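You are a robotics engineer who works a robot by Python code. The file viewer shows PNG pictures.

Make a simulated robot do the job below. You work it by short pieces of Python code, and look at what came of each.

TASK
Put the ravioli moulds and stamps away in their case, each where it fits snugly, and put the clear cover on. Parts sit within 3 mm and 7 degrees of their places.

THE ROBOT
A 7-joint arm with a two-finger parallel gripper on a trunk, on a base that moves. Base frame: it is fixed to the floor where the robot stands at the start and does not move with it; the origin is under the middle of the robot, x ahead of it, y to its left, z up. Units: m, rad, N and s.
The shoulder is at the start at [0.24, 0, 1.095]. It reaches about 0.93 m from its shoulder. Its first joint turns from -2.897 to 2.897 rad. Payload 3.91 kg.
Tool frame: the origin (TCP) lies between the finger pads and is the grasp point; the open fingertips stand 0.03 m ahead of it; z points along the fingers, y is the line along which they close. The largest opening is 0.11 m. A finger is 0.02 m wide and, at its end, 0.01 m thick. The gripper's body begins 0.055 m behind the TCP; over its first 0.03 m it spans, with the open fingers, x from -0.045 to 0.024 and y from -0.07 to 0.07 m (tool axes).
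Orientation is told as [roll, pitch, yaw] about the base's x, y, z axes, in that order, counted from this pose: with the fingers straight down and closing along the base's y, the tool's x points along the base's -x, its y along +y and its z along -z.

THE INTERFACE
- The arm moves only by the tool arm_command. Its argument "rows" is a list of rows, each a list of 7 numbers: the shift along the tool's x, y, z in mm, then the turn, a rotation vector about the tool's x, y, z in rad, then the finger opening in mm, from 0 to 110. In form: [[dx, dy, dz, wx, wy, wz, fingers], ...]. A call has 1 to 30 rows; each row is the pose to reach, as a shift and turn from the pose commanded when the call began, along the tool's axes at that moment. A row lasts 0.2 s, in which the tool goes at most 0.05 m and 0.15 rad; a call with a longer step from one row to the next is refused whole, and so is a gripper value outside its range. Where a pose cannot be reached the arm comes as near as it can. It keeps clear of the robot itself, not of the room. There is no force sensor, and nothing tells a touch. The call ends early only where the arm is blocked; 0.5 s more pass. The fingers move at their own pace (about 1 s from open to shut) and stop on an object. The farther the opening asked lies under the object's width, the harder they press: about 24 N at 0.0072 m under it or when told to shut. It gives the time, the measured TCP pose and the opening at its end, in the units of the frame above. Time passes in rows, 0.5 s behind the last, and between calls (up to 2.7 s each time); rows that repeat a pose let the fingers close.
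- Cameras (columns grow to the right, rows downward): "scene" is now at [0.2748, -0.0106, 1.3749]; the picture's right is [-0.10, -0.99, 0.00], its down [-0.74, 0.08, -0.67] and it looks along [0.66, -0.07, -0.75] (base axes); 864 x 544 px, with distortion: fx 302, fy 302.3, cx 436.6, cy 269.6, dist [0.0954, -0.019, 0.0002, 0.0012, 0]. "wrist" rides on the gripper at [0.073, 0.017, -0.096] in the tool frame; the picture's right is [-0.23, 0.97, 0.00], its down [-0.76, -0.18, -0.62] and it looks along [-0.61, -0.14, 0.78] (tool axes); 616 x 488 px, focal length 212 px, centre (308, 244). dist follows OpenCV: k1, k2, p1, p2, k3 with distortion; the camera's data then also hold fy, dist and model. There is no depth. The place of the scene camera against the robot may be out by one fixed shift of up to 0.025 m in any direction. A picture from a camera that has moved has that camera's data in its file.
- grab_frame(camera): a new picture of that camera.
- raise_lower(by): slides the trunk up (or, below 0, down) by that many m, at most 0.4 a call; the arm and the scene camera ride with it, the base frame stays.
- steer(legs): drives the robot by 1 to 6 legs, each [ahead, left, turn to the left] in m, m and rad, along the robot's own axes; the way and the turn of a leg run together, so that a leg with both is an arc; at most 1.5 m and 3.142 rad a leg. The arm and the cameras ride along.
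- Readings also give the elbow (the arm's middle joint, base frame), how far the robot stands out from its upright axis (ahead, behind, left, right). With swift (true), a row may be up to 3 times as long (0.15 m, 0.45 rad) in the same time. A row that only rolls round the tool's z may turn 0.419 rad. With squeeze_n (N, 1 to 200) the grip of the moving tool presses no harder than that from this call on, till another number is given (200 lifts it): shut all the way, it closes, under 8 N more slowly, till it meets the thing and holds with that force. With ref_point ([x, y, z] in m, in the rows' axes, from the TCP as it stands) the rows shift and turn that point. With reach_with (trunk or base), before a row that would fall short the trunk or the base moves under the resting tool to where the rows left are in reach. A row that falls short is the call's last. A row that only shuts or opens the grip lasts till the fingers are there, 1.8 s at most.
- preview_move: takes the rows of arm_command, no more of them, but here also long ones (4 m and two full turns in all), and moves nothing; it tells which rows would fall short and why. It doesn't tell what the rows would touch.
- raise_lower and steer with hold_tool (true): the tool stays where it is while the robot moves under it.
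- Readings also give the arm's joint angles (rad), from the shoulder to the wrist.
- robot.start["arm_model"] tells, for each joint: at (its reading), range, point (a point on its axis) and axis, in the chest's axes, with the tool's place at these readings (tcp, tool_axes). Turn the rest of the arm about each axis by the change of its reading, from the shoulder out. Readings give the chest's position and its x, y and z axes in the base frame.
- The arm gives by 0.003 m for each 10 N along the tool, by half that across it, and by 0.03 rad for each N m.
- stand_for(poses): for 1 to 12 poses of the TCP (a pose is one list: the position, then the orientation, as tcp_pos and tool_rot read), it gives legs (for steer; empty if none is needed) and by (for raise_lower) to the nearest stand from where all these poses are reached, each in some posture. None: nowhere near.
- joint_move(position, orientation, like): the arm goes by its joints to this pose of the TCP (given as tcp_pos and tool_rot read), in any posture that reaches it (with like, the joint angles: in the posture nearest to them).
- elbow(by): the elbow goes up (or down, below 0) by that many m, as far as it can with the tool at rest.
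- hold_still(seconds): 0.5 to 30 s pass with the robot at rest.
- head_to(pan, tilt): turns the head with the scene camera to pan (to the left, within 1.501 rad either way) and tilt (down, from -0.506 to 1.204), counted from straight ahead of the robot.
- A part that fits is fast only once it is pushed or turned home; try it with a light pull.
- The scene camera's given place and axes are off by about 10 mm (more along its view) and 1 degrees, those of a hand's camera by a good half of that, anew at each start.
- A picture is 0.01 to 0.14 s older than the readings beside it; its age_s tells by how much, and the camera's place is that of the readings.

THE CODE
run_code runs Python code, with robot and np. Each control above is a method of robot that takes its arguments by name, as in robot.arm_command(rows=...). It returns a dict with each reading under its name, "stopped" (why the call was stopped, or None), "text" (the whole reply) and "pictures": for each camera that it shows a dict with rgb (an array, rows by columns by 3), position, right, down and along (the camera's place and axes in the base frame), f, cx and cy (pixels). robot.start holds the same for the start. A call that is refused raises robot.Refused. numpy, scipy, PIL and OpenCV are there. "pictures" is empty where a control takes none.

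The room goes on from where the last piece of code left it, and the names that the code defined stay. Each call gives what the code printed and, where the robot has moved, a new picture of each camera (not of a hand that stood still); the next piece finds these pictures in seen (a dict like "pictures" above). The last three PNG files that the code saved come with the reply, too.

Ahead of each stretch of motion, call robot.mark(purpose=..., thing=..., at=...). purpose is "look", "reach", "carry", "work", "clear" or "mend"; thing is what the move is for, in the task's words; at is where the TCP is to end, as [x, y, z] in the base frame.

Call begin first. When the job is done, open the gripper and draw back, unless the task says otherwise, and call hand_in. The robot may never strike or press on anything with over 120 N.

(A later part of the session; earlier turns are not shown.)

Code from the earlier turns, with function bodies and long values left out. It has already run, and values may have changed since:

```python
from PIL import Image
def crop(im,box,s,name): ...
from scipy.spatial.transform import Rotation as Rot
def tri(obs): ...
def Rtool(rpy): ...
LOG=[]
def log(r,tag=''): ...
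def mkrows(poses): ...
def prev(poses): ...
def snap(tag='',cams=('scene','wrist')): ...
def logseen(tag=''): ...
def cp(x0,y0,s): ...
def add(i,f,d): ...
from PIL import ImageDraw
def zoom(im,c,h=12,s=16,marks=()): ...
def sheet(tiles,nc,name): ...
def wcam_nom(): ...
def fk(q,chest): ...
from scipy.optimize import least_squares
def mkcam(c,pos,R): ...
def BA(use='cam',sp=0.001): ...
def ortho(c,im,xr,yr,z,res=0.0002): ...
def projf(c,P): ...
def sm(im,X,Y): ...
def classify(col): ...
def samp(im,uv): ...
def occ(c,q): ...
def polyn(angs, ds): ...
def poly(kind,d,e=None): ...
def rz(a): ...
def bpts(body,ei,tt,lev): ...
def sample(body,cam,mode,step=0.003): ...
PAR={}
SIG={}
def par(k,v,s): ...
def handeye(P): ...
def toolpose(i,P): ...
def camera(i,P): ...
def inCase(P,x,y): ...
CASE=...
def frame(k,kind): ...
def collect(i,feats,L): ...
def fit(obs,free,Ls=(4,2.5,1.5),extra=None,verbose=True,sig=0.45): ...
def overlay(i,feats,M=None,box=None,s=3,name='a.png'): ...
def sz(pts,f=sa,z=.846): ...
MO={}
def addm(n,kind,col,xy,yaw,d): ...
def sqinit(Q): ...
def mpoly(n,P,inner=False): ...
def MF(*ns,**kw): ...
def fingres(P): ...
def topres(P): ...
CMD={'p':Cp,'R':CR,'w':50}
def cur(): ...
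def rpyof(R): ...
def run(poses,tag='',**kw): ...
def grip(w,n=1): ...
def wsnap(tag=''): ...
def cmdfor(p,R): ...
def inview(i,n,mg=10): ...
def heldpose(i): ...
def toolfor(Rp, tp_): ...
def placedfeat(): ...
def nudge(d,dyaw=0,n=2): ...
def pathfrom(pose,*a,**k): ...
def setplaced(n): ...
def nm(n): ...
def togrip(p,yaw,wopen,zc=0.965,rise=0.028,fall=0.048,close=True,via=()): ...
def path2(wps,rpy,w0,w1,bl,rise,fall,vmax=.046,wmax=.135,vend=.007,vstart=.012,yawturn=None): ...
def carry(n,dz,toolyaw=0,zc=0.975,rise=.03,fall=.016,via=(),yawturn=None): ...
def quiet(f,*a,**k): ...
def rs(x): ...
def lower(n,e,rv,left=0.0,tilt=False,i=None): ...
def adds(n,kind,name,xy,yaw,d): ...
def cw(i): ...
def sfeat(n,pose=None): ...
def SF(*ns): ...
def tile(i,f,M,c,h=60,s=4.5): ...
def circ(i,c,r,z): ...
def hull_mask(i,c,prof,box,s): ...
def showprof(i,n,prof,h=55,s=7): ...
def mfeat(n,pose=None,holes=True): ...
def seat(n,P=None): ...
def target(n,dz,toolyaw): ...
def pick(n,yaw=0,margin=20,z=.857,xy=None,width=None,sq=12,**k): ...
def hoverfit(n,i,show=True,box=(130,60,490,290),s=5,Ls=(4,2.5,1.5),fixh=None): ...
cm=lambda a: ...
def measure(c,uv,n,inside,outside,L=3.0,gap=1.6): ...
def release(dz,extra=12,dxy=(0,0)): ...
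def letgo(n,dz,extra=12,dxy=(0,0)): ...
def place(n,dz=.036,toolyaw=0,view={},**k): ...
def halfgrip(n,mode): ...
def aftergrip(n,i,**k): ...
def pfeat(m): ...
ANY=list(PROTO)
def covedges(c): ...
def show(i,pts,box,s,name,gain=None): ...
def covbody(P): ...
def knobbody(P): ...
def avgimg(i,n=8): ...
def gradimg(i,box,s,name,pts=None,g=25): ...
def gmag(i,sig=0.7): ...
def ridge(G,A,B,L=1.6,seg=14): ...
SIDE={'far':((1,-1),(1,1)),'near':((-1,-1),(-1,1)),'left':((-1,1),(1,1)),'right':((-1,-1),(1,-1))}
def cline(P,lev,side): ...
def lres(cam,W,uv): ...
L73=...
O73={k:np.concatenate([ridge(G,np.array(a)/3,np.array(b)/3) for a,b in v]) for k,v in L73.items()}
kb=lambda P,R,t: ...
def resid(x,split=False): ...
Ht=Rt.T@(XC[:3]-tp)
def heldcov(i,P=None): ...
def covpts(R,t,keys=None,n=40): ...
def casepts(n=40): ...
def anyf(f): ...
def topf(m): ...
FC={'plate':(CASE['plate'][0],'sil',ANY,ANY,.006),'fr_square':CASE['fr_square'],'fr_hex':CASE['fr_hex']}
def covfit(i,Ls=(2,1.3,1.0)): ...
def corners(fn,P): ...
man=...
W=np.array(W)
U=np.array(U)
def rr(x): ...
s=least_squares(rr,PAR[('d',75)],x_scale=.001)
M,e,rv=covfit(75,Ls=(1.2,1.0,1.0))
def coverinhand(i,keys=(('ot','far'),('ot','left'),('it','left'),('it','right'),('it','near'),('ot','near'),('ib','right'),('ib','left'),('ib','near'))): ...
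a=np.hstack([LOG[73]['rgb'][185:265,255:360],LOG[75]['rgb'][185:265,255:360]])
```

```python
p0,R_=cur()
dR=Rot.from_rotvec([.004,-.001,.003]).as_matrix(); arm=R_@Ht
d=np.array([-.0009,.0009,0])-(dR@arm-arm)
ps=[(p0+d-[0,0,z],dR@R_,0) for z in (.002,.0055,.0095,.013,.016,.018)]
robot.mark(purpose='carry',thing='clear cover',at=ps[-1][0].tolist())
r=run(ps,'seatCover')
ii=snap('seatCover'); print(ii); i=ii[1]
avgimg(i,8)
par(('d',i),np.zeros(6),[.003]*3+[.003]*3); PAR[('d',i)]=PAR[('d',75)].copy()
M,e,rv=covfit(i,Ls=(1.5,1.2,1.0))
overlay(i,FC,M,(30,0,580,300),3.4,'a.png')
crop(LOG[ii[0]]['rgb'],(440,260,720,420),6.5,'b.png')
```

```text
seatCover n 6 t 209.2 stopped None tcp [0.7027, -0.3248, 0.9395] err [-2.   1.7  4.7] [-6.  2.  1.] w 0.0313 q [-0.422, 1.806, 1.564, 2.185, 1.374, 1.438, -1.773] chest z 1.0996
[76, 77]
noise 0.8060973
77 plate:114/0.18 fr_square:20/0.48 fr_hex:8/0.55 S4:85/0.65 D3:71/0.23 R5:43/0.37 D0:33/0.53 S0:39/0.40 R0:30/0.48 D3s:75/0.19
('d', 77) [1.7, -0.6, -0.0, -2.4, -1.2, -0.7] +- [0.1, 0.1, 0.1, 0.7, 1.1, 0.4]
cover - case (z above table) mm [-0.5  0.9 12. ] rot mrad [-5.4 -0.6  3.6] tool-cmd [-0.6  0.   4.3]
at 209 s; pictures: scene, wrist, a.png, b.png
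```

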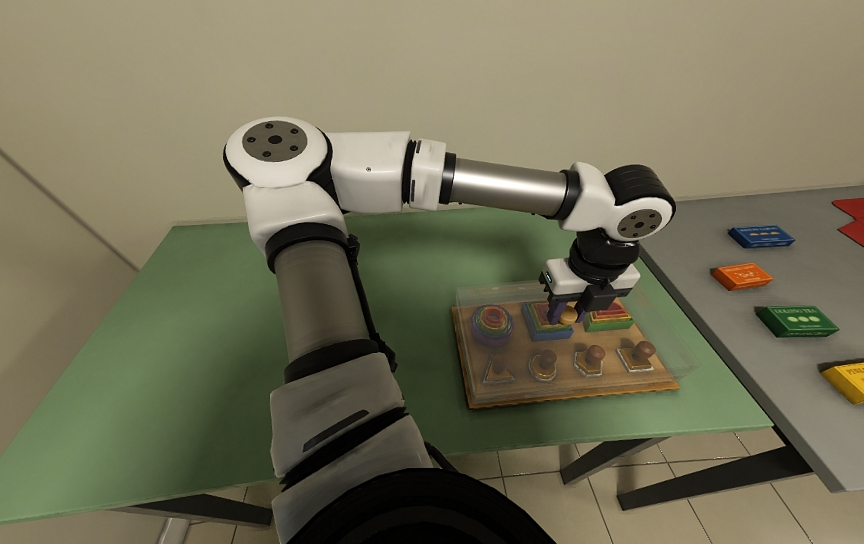

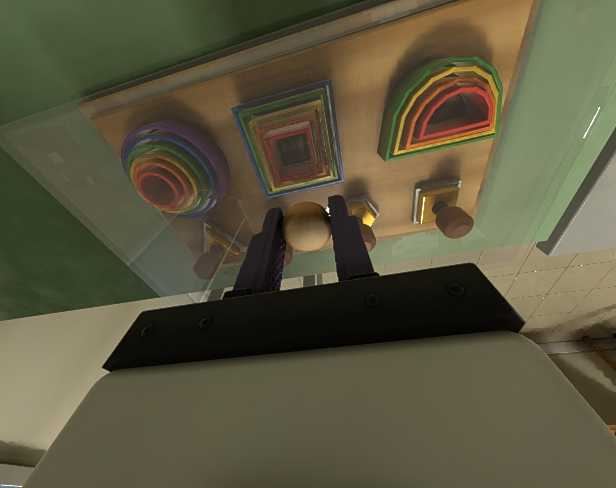

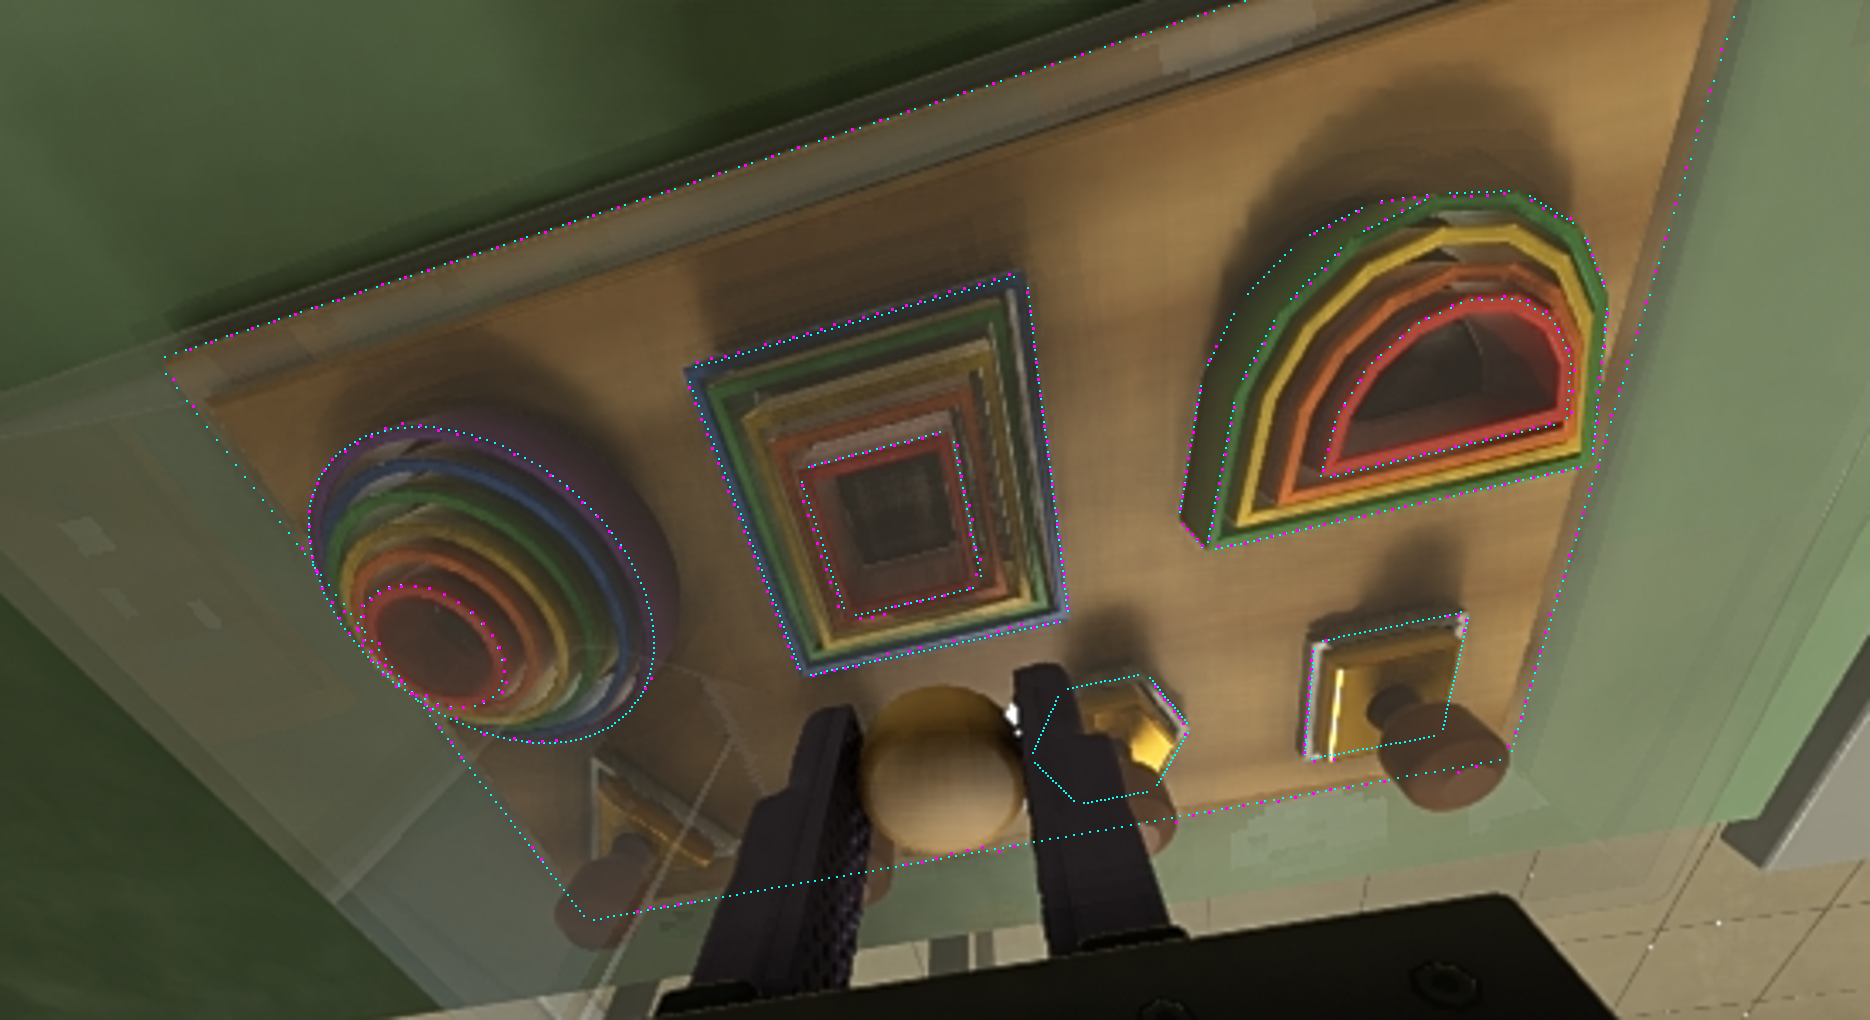

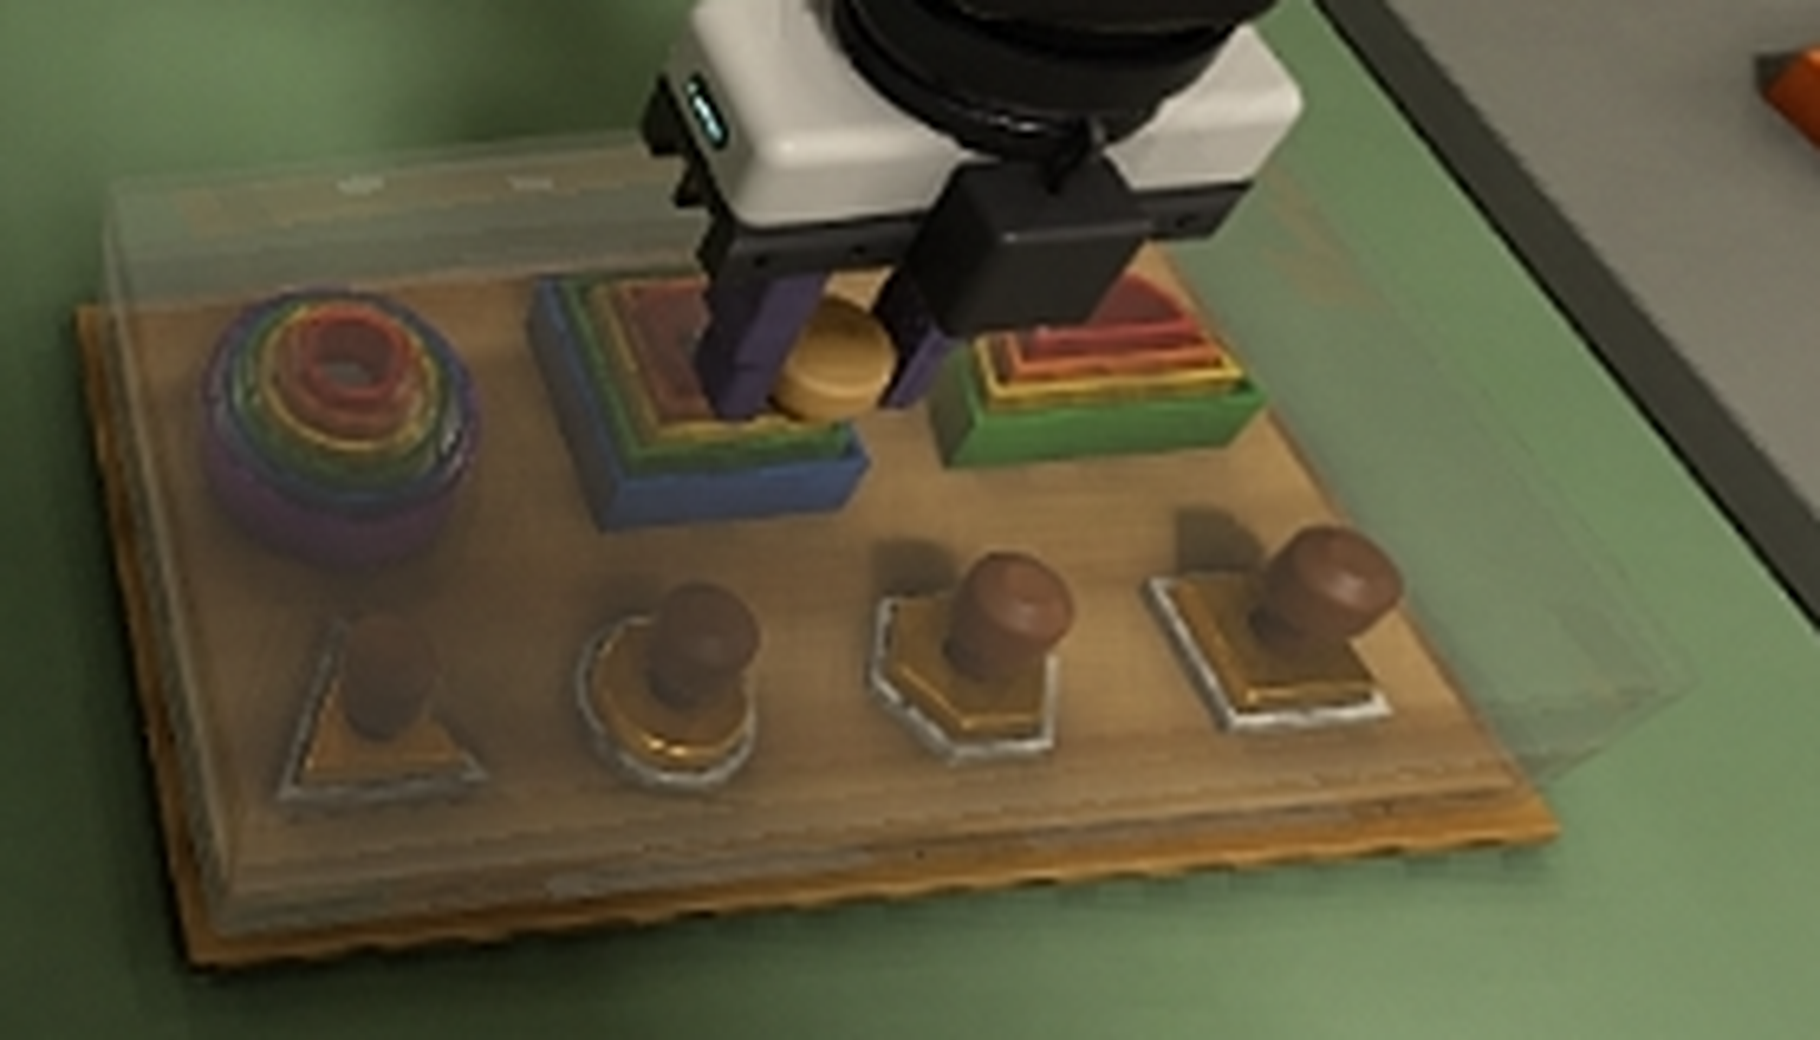

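```python
e,rv=coverinhand(77)
print(PAR['plate'],PAR['zu'],PAR['cd'])
show(77,None,(0,0,616,330),3,'a.png',1.8)
crop(LOG[76]['rgb'],(450,370,700,420),7.4,'b.png')
```

```text
slip [ 0.3 -0.4  0.2  1.7  6.1 -0. ] {('ot', 'far'): 0.01, ('ot', 'left'): -0.52, ('it', 'left'): 0.68, ('it', 'right'): -0.04, ('it', 'near'): 0.21, ('ot', 'near'): -0.13, ('ib', 'right'): 0.5, ('ib', 'left'): -0.67, ('ib', 'near'): -0.85}
cover - case mm [-0.8  0.7 12.2] rot [-3.7  5.5  3.5]
[0.09956871 0.17461939 0.01054888] [0.01963746] [0.09414248 0.16939772 0.07109855 0.00323109]
at 209 s; pictures: a.png, b.png
```

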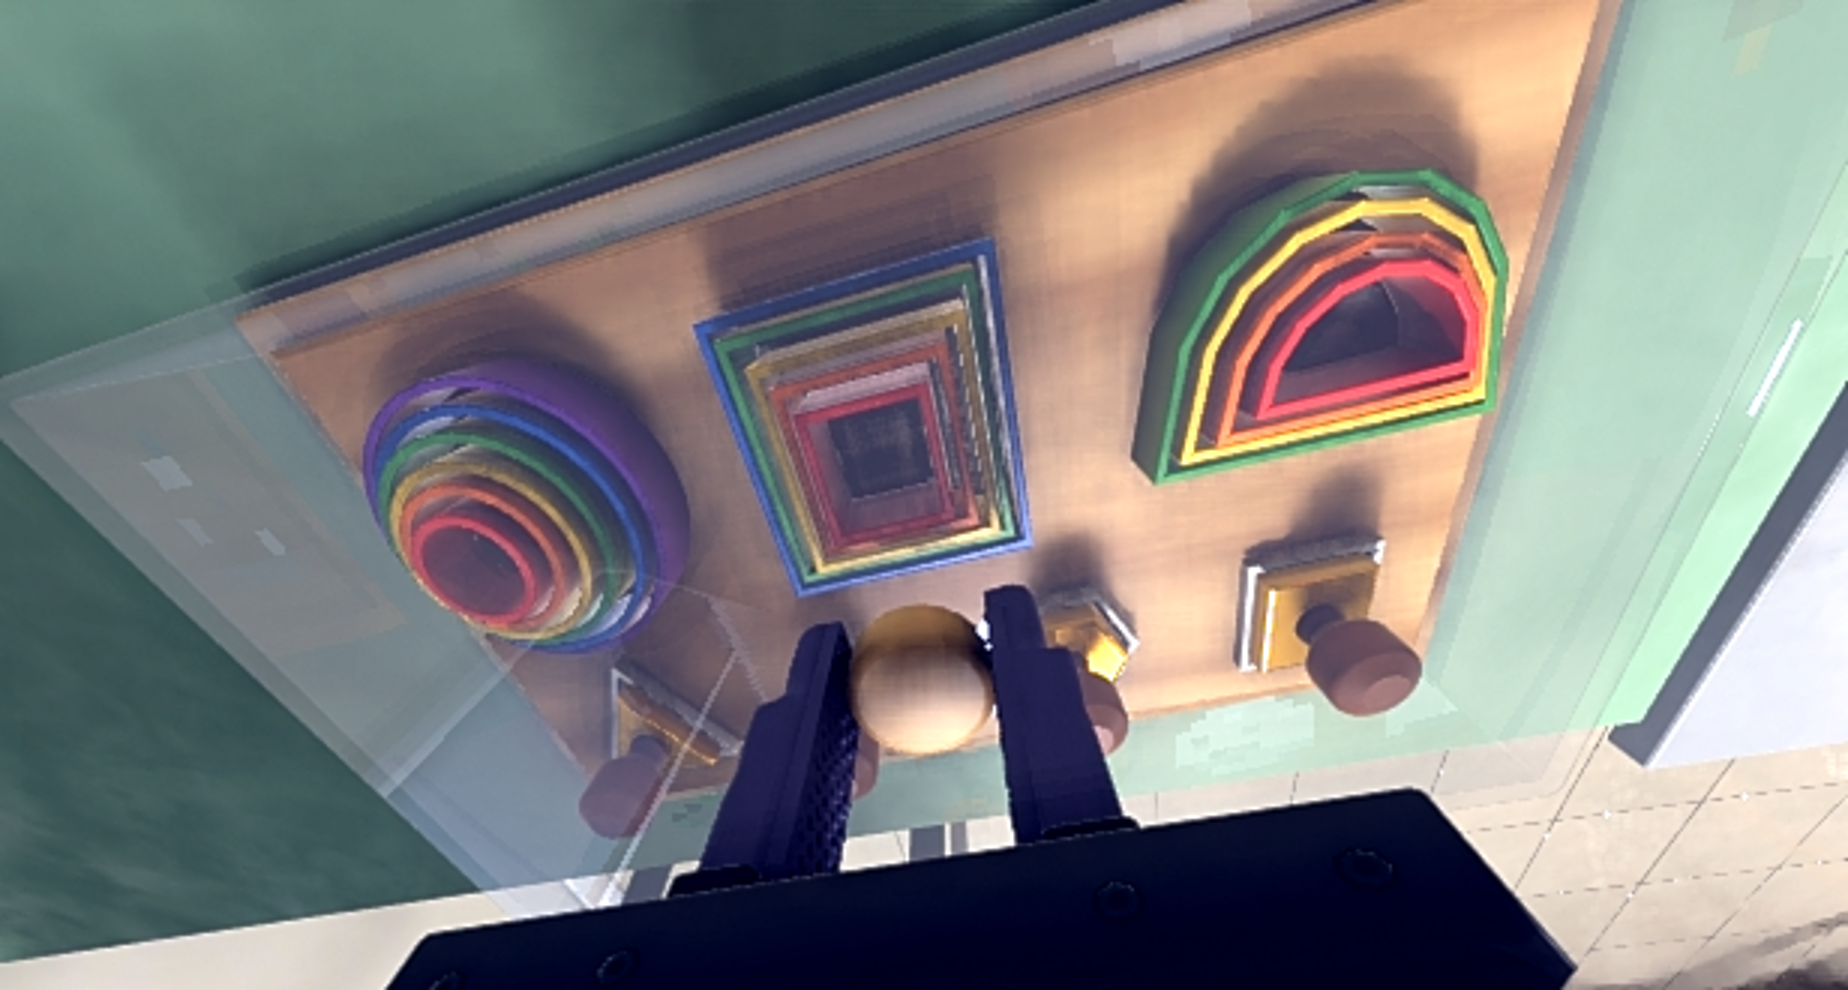

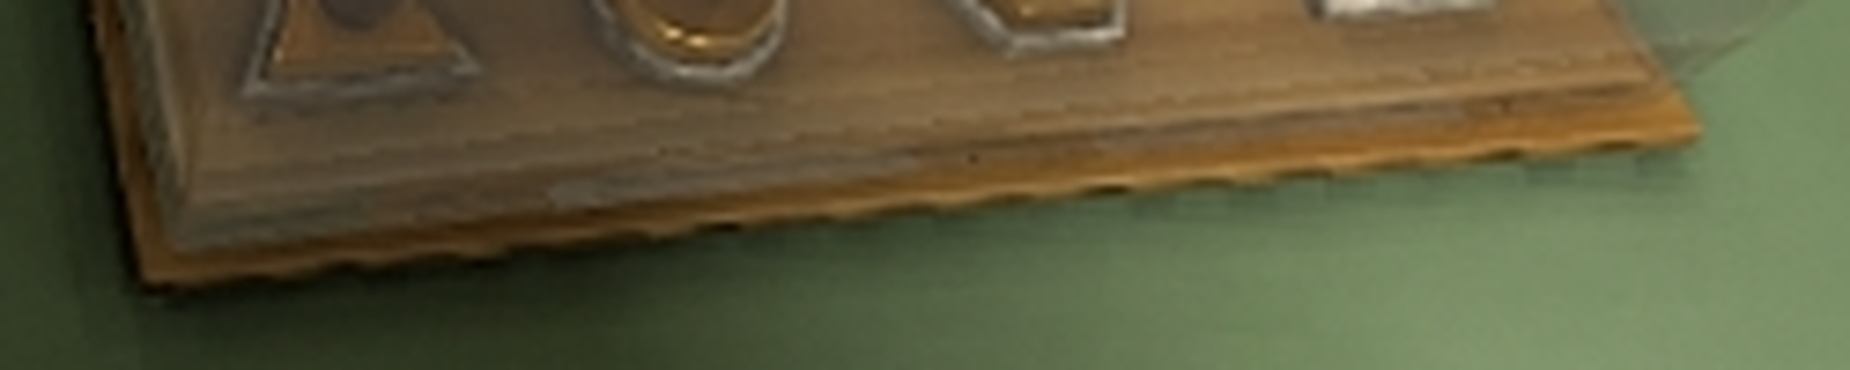

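```python
p0,R_=cur()
ps=[(p0-[0,0,z],R_,0) for z in (.002,.0035)]
robot.mark(purpose='work',thing='clear cover',at=(p0+[0,0,.004]).tolist())
r=run(ps,'pressCover')
i=wsnap('pressCover'); avgimg(i,8)
par(('d',i),np.zeros(6),[.003]*3+[.003]*3); PAR[('d',i)]=PAR[('d',77)].copy()
p77,R77=toolpose(77,PAR); toolpose(i,PAR); PAR[('d',i)][:3]=p77-LOG[i]['pt']
M,e,rv=covfit(i,Ls=(1.5,1.2,1.0)); e,rv=coverinhand(i)
overlay(i,FC,M,(30,0,580,300),3.4,'a.png')
```

```text
pressCover n 2 t 209.8 stopped None tcp [0.7027, -0.3248, 0.9395] err [-2.   1.7  8.2] [-6.  2.  1.] w 0.0313 q [-0.422, 1.806, 1.564, 2.185, 1.374, 1.438, -1.773] chest z 1.0997
noise 1.5586416
78 plate:116/0.19 fr_square:20/0.46 fr_hex:8/0.54 S4:84/0.66 D3:71/0.22 R5:42/0.45 D0:32/0.57 S0:37/0.38 R0:31/0.55 D3s:75/0.18
('d', 78) [1.7, -0.6, 0.0, -2.2, -1.0, -0.5] +- [0.1, 0.1, 0.1, 0.7, 1.1, 0.4]
cover - case (z above table) mm [-0.5  0.9 12. ] rot mrad [-5.2 -0.7  3.8] tool-cmd [-0.6  0.   7.8]
slip [ 0.3 -0.3  0.2  1.1  6.  -0.1] {('ot', 'far'): 0.02, ('ot', 'left'): -0.74, ('it', 'left'): 0.61, ('it', 'right'): -0.01, ('it', 'near'): 0.25, ('ot', 'near'): -0.18, ('ib', 'right'): 0.07, ('ib', 'left'): 0.65, ('ib', 'near'): -0.92}
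cover - case mm [-0.8  0.7 12.2] rot [-4.1  5.3  3.6]
at 210 s; pictures: scene, wrist, a.png
```

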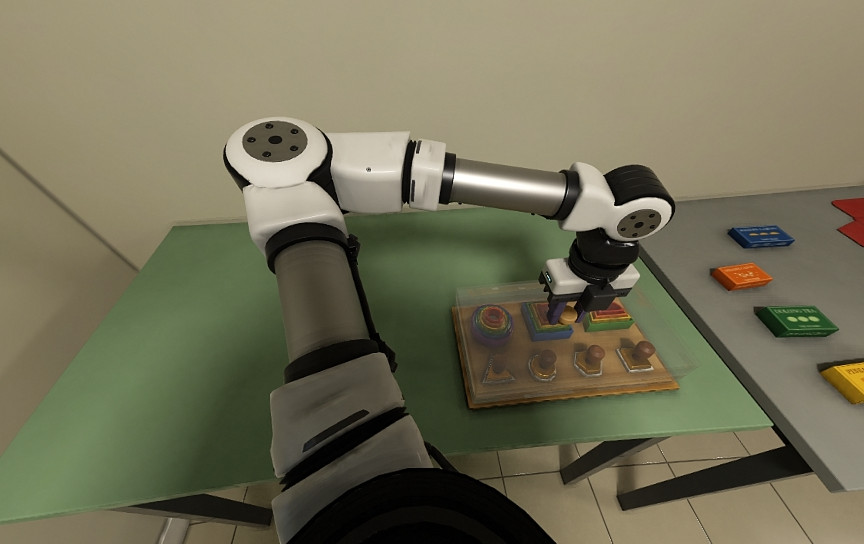

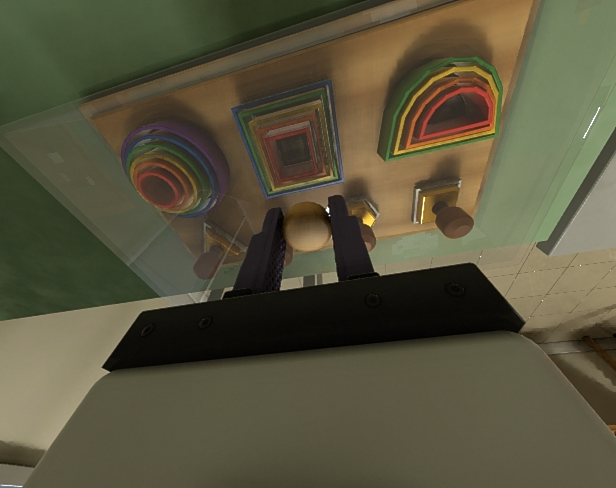

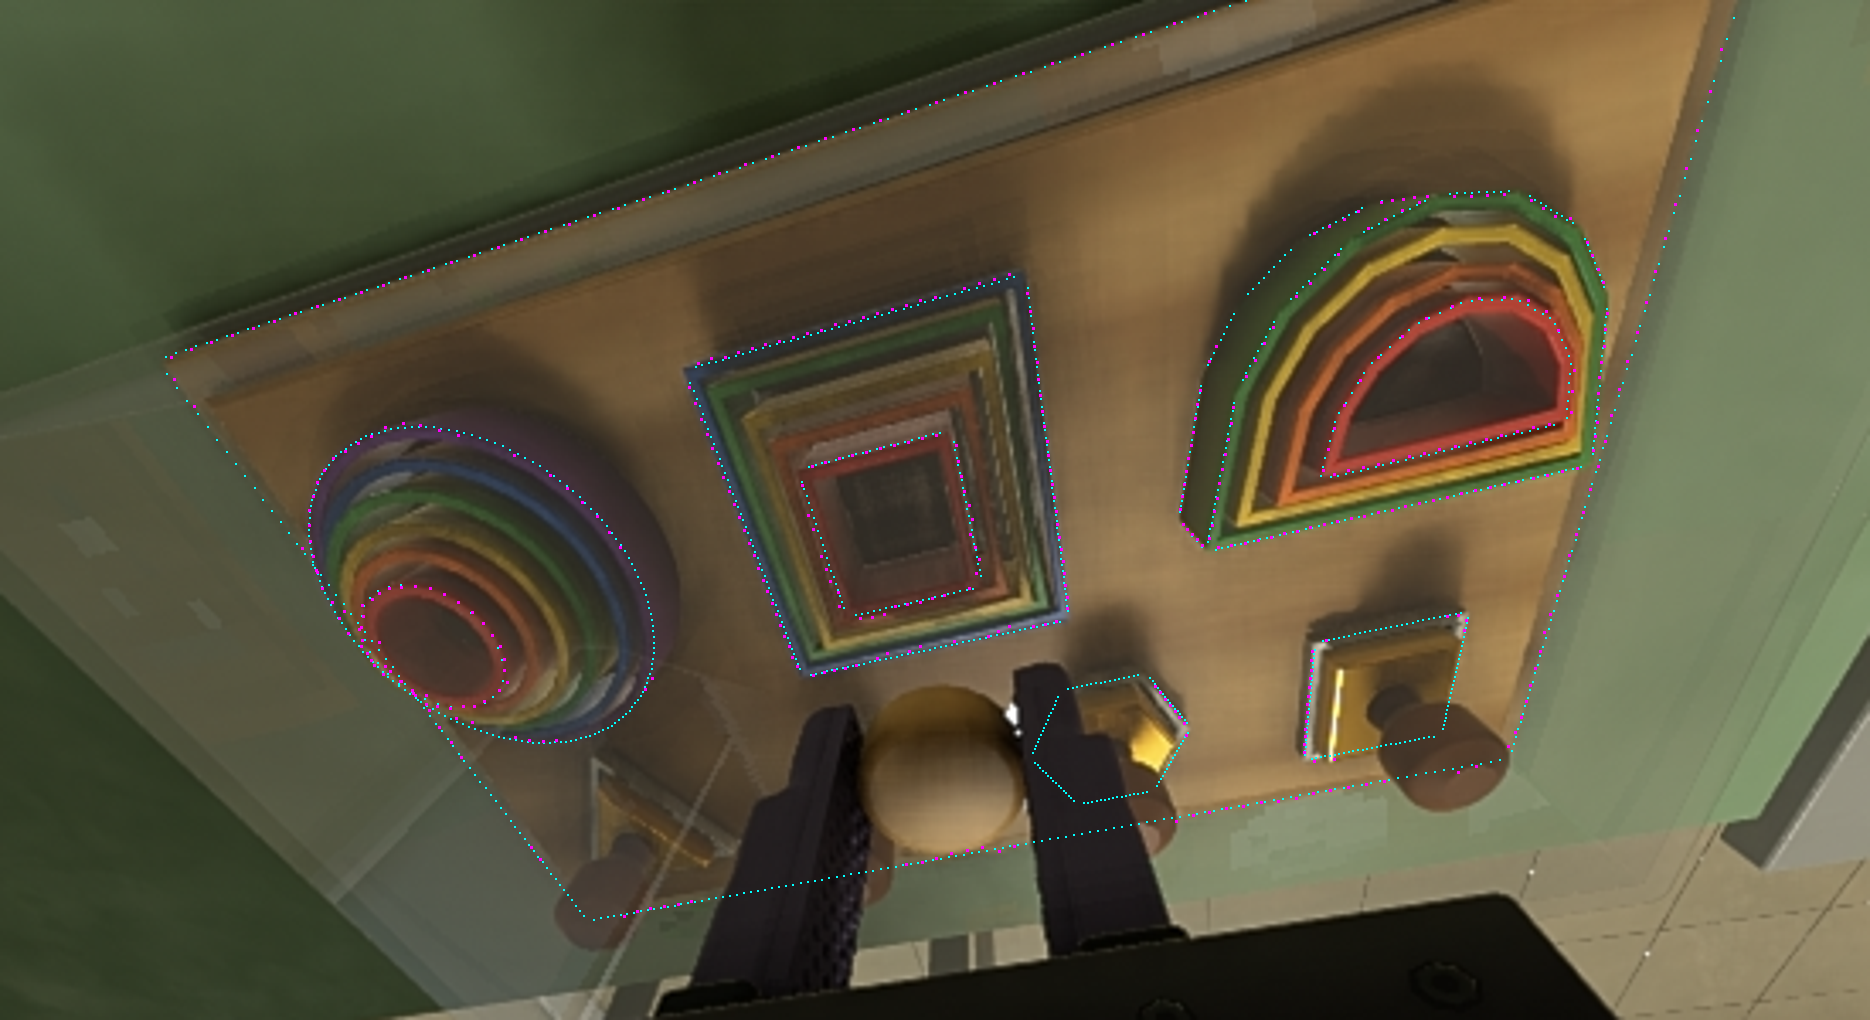

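```python
p0,R_=cur()
p1=p0+[0,0,.0068]
end=p1+[0,0,.125]
ps=[(p0+[0,0,.004],R_,0),(p1,R_,0),(p1,R_,62)]+[(p1+[0,0,z],R_,62) for z in (.012,.04,.078,.108,.125)]
pv=prev(ps)
robot.mark(purpose='clear',thing='clear cover',at=end.tolist())
r=run(ps,'clearCover')
ii=snap('final'); print(ii); i=ii[1]; avgimg(i,8); avgimg(ii[0],5)
crop(LOG[ii[0]]['rgb'],(440,260,720,420),6.5,'a.png')
show(i,None,(60,0,560,300),3.6,'b.png',1.6)
```

```text
every row is in reach
clearCover n 8 t 213.0 stopped None tcp [0.6994, -0.3272, 1.0618] err [-5.3 -0.7 -1.3] [ 1.  1. -1.] w 0.0623 q [-0.443, 1.946, 1.3, 2.08, 1.114, 1.614, -1.719] chest z 1.0968
[79, 80]
noise 1.7474146
noise 0.76821345
at 213 s; pictures: scene, wrist, a.png, b.png
```

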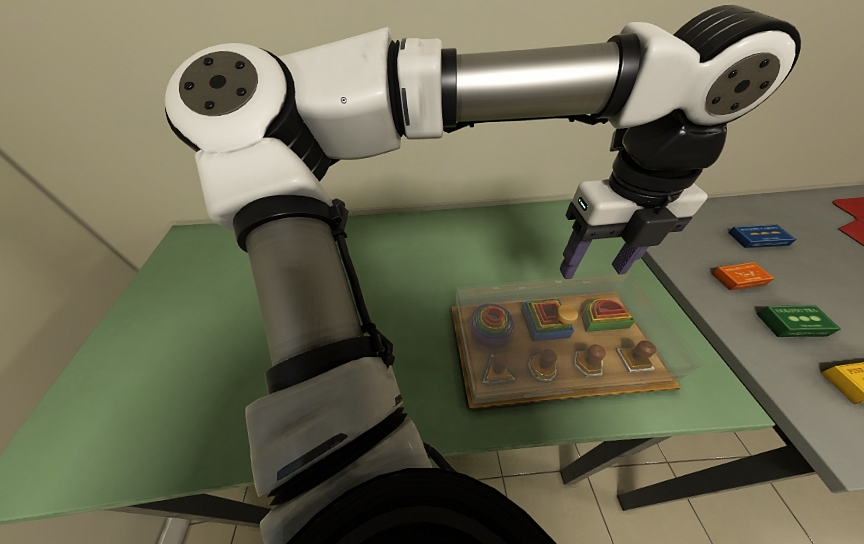

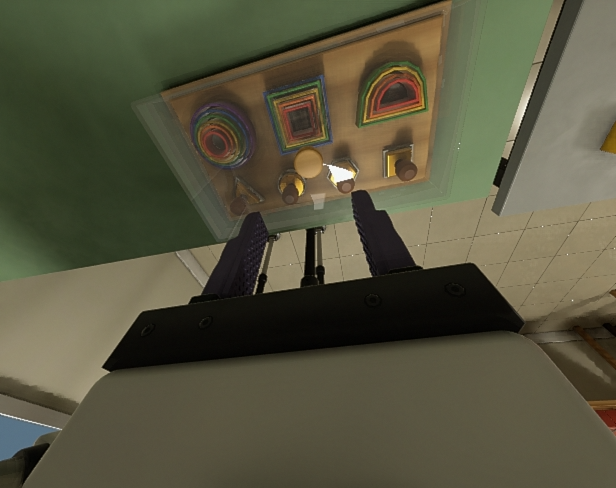

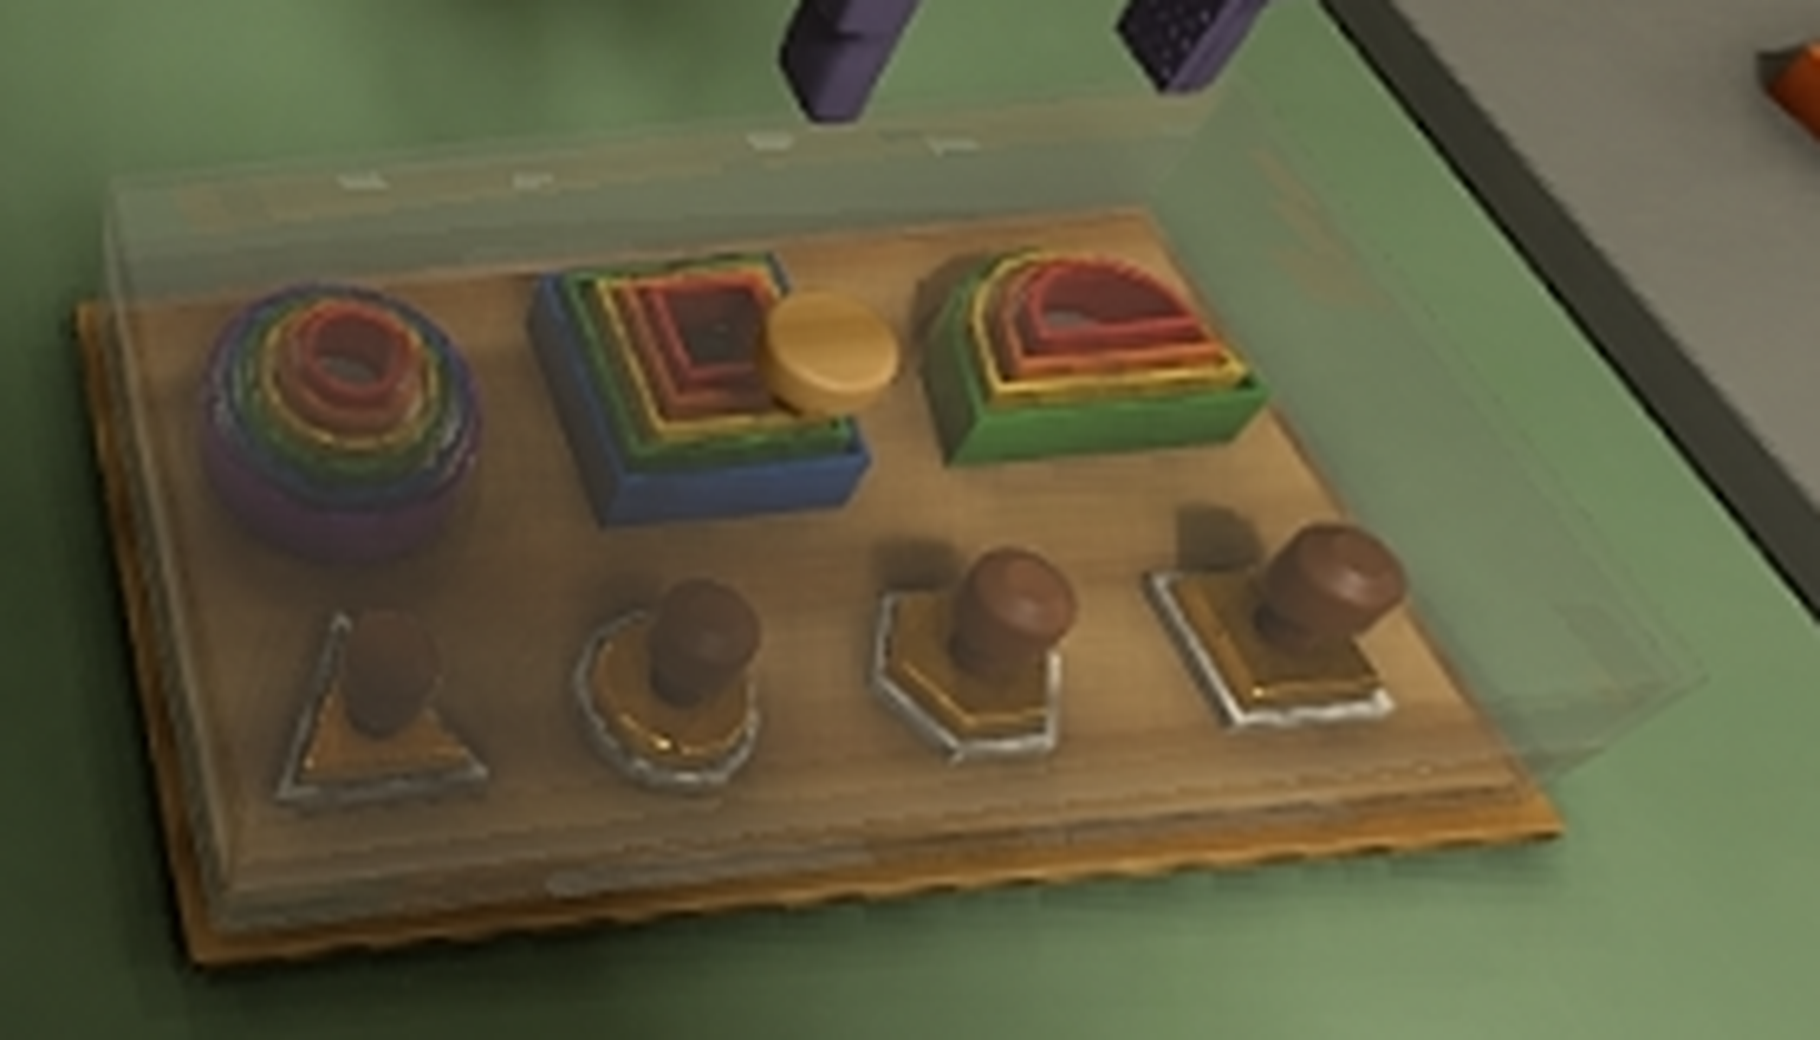

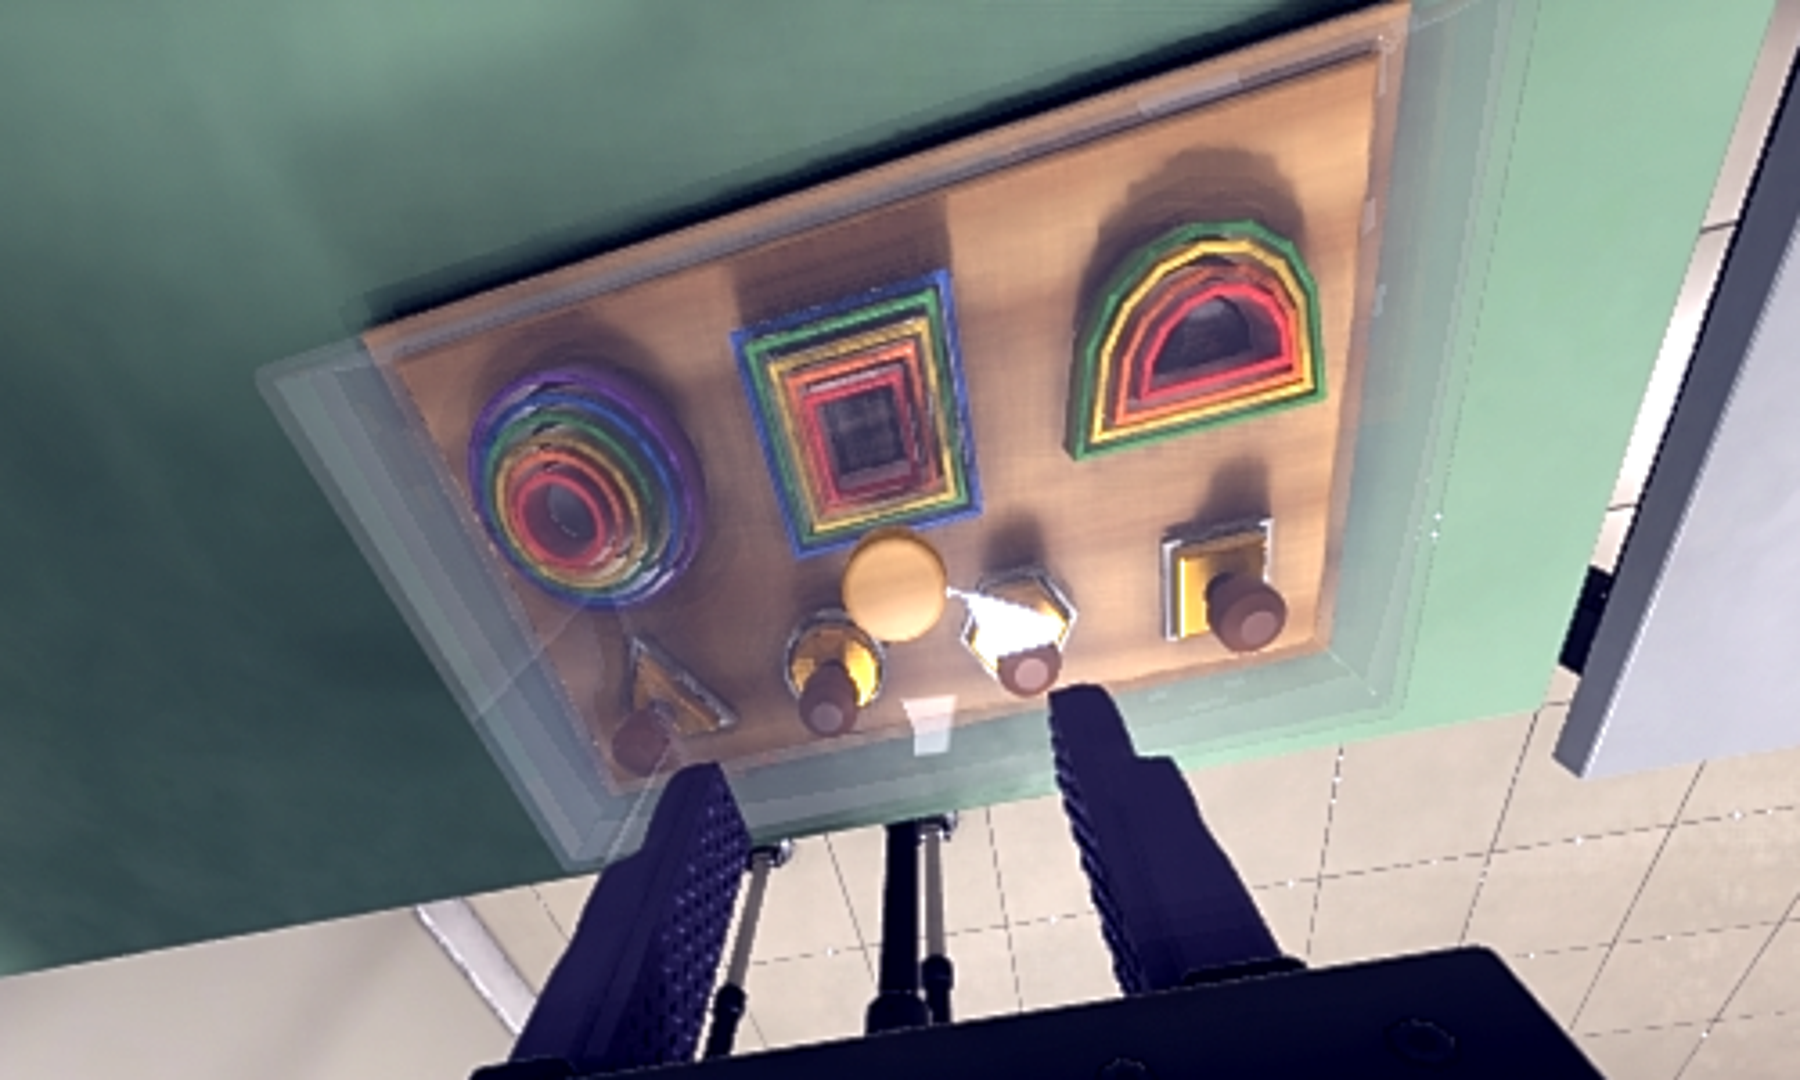

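```python
i=80
par(('d',i),np.zeros(6),[.003]*3+[.003]*3); PAR[('d',i)]=np.array([.002,-.0008,0,0,0,0.])
M=fit({i:FC},[('d',i)],Ls=(1.5,1.2,1.0))
FA={}
for m in MO:
    Rs,ts=seat(m)
    f=mfeat(m,pose=lambda P,Rs=Rs,ts=ts:(Rs,ts),holes=False)
    for k,v in f.items(): FA[k]=(v[0],'top',ANY,ANY,.005)
a=overlay(i,FA,None,(120,0,500,250),5,None); d=ImageDraw.Draw(a)
Rn=rz(PAR['case'][2]); tn=np.r_[PAR['case'][:2],PAR['zt'][0]+.012]
an=np.linspace(0,2*np.pi,40); ring=np.c_[.0155*np.cos(an),.0155*np.sin(an),np.full(40,.0985)]+tn
pts=np.r_[covpts(Rn,tn,[('ot',s_) for s_ in SIDE]),ring]
for u in projf(camera(i,PAR),pts):
    X,Y=(u[0]-120)*5,u[1]*5; d.rectangle([X-1,Y-1,X+1,Y+1],fill=(255,0,255))
a.save('a.png')
overlay(78,FA,None,(110,40,510,280),4.7,'b.png')
show(79,np.r_[pts,covpts(Rn,tn,[('ob',s_) for s_ in SIDE]),casepts()[:160]],(440,260,720,420),6.5,'c.png',1.5)
print(list(MO))
```

```text
80 plate:142/0.15 fr_square:15/0.26 fr_hex:25/0.46 S4:92/0.57 D3:68/0.32 R5:53/0.18 D0:33/0.20 S0:31/0.66 R0:27/0.77 D3s:78/0.33
('d', 80) [0.7, -0.6, -0.3, -6.2, -6.5, -0.9] +- [0.3, 0.3, 0.2, 1.3, 1.5, 0.5]
['R0', 'R1', 'R2', 'R3', 'R4', 'R5', 'S0', 'S1', 'S2', 'S3', 'S4', 'D0', 'D1', 'D2', 'D3', 'T0', 'T1', 'T2', 'T3']
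at 213 s; pictures: a.png, b.png, c.png
```

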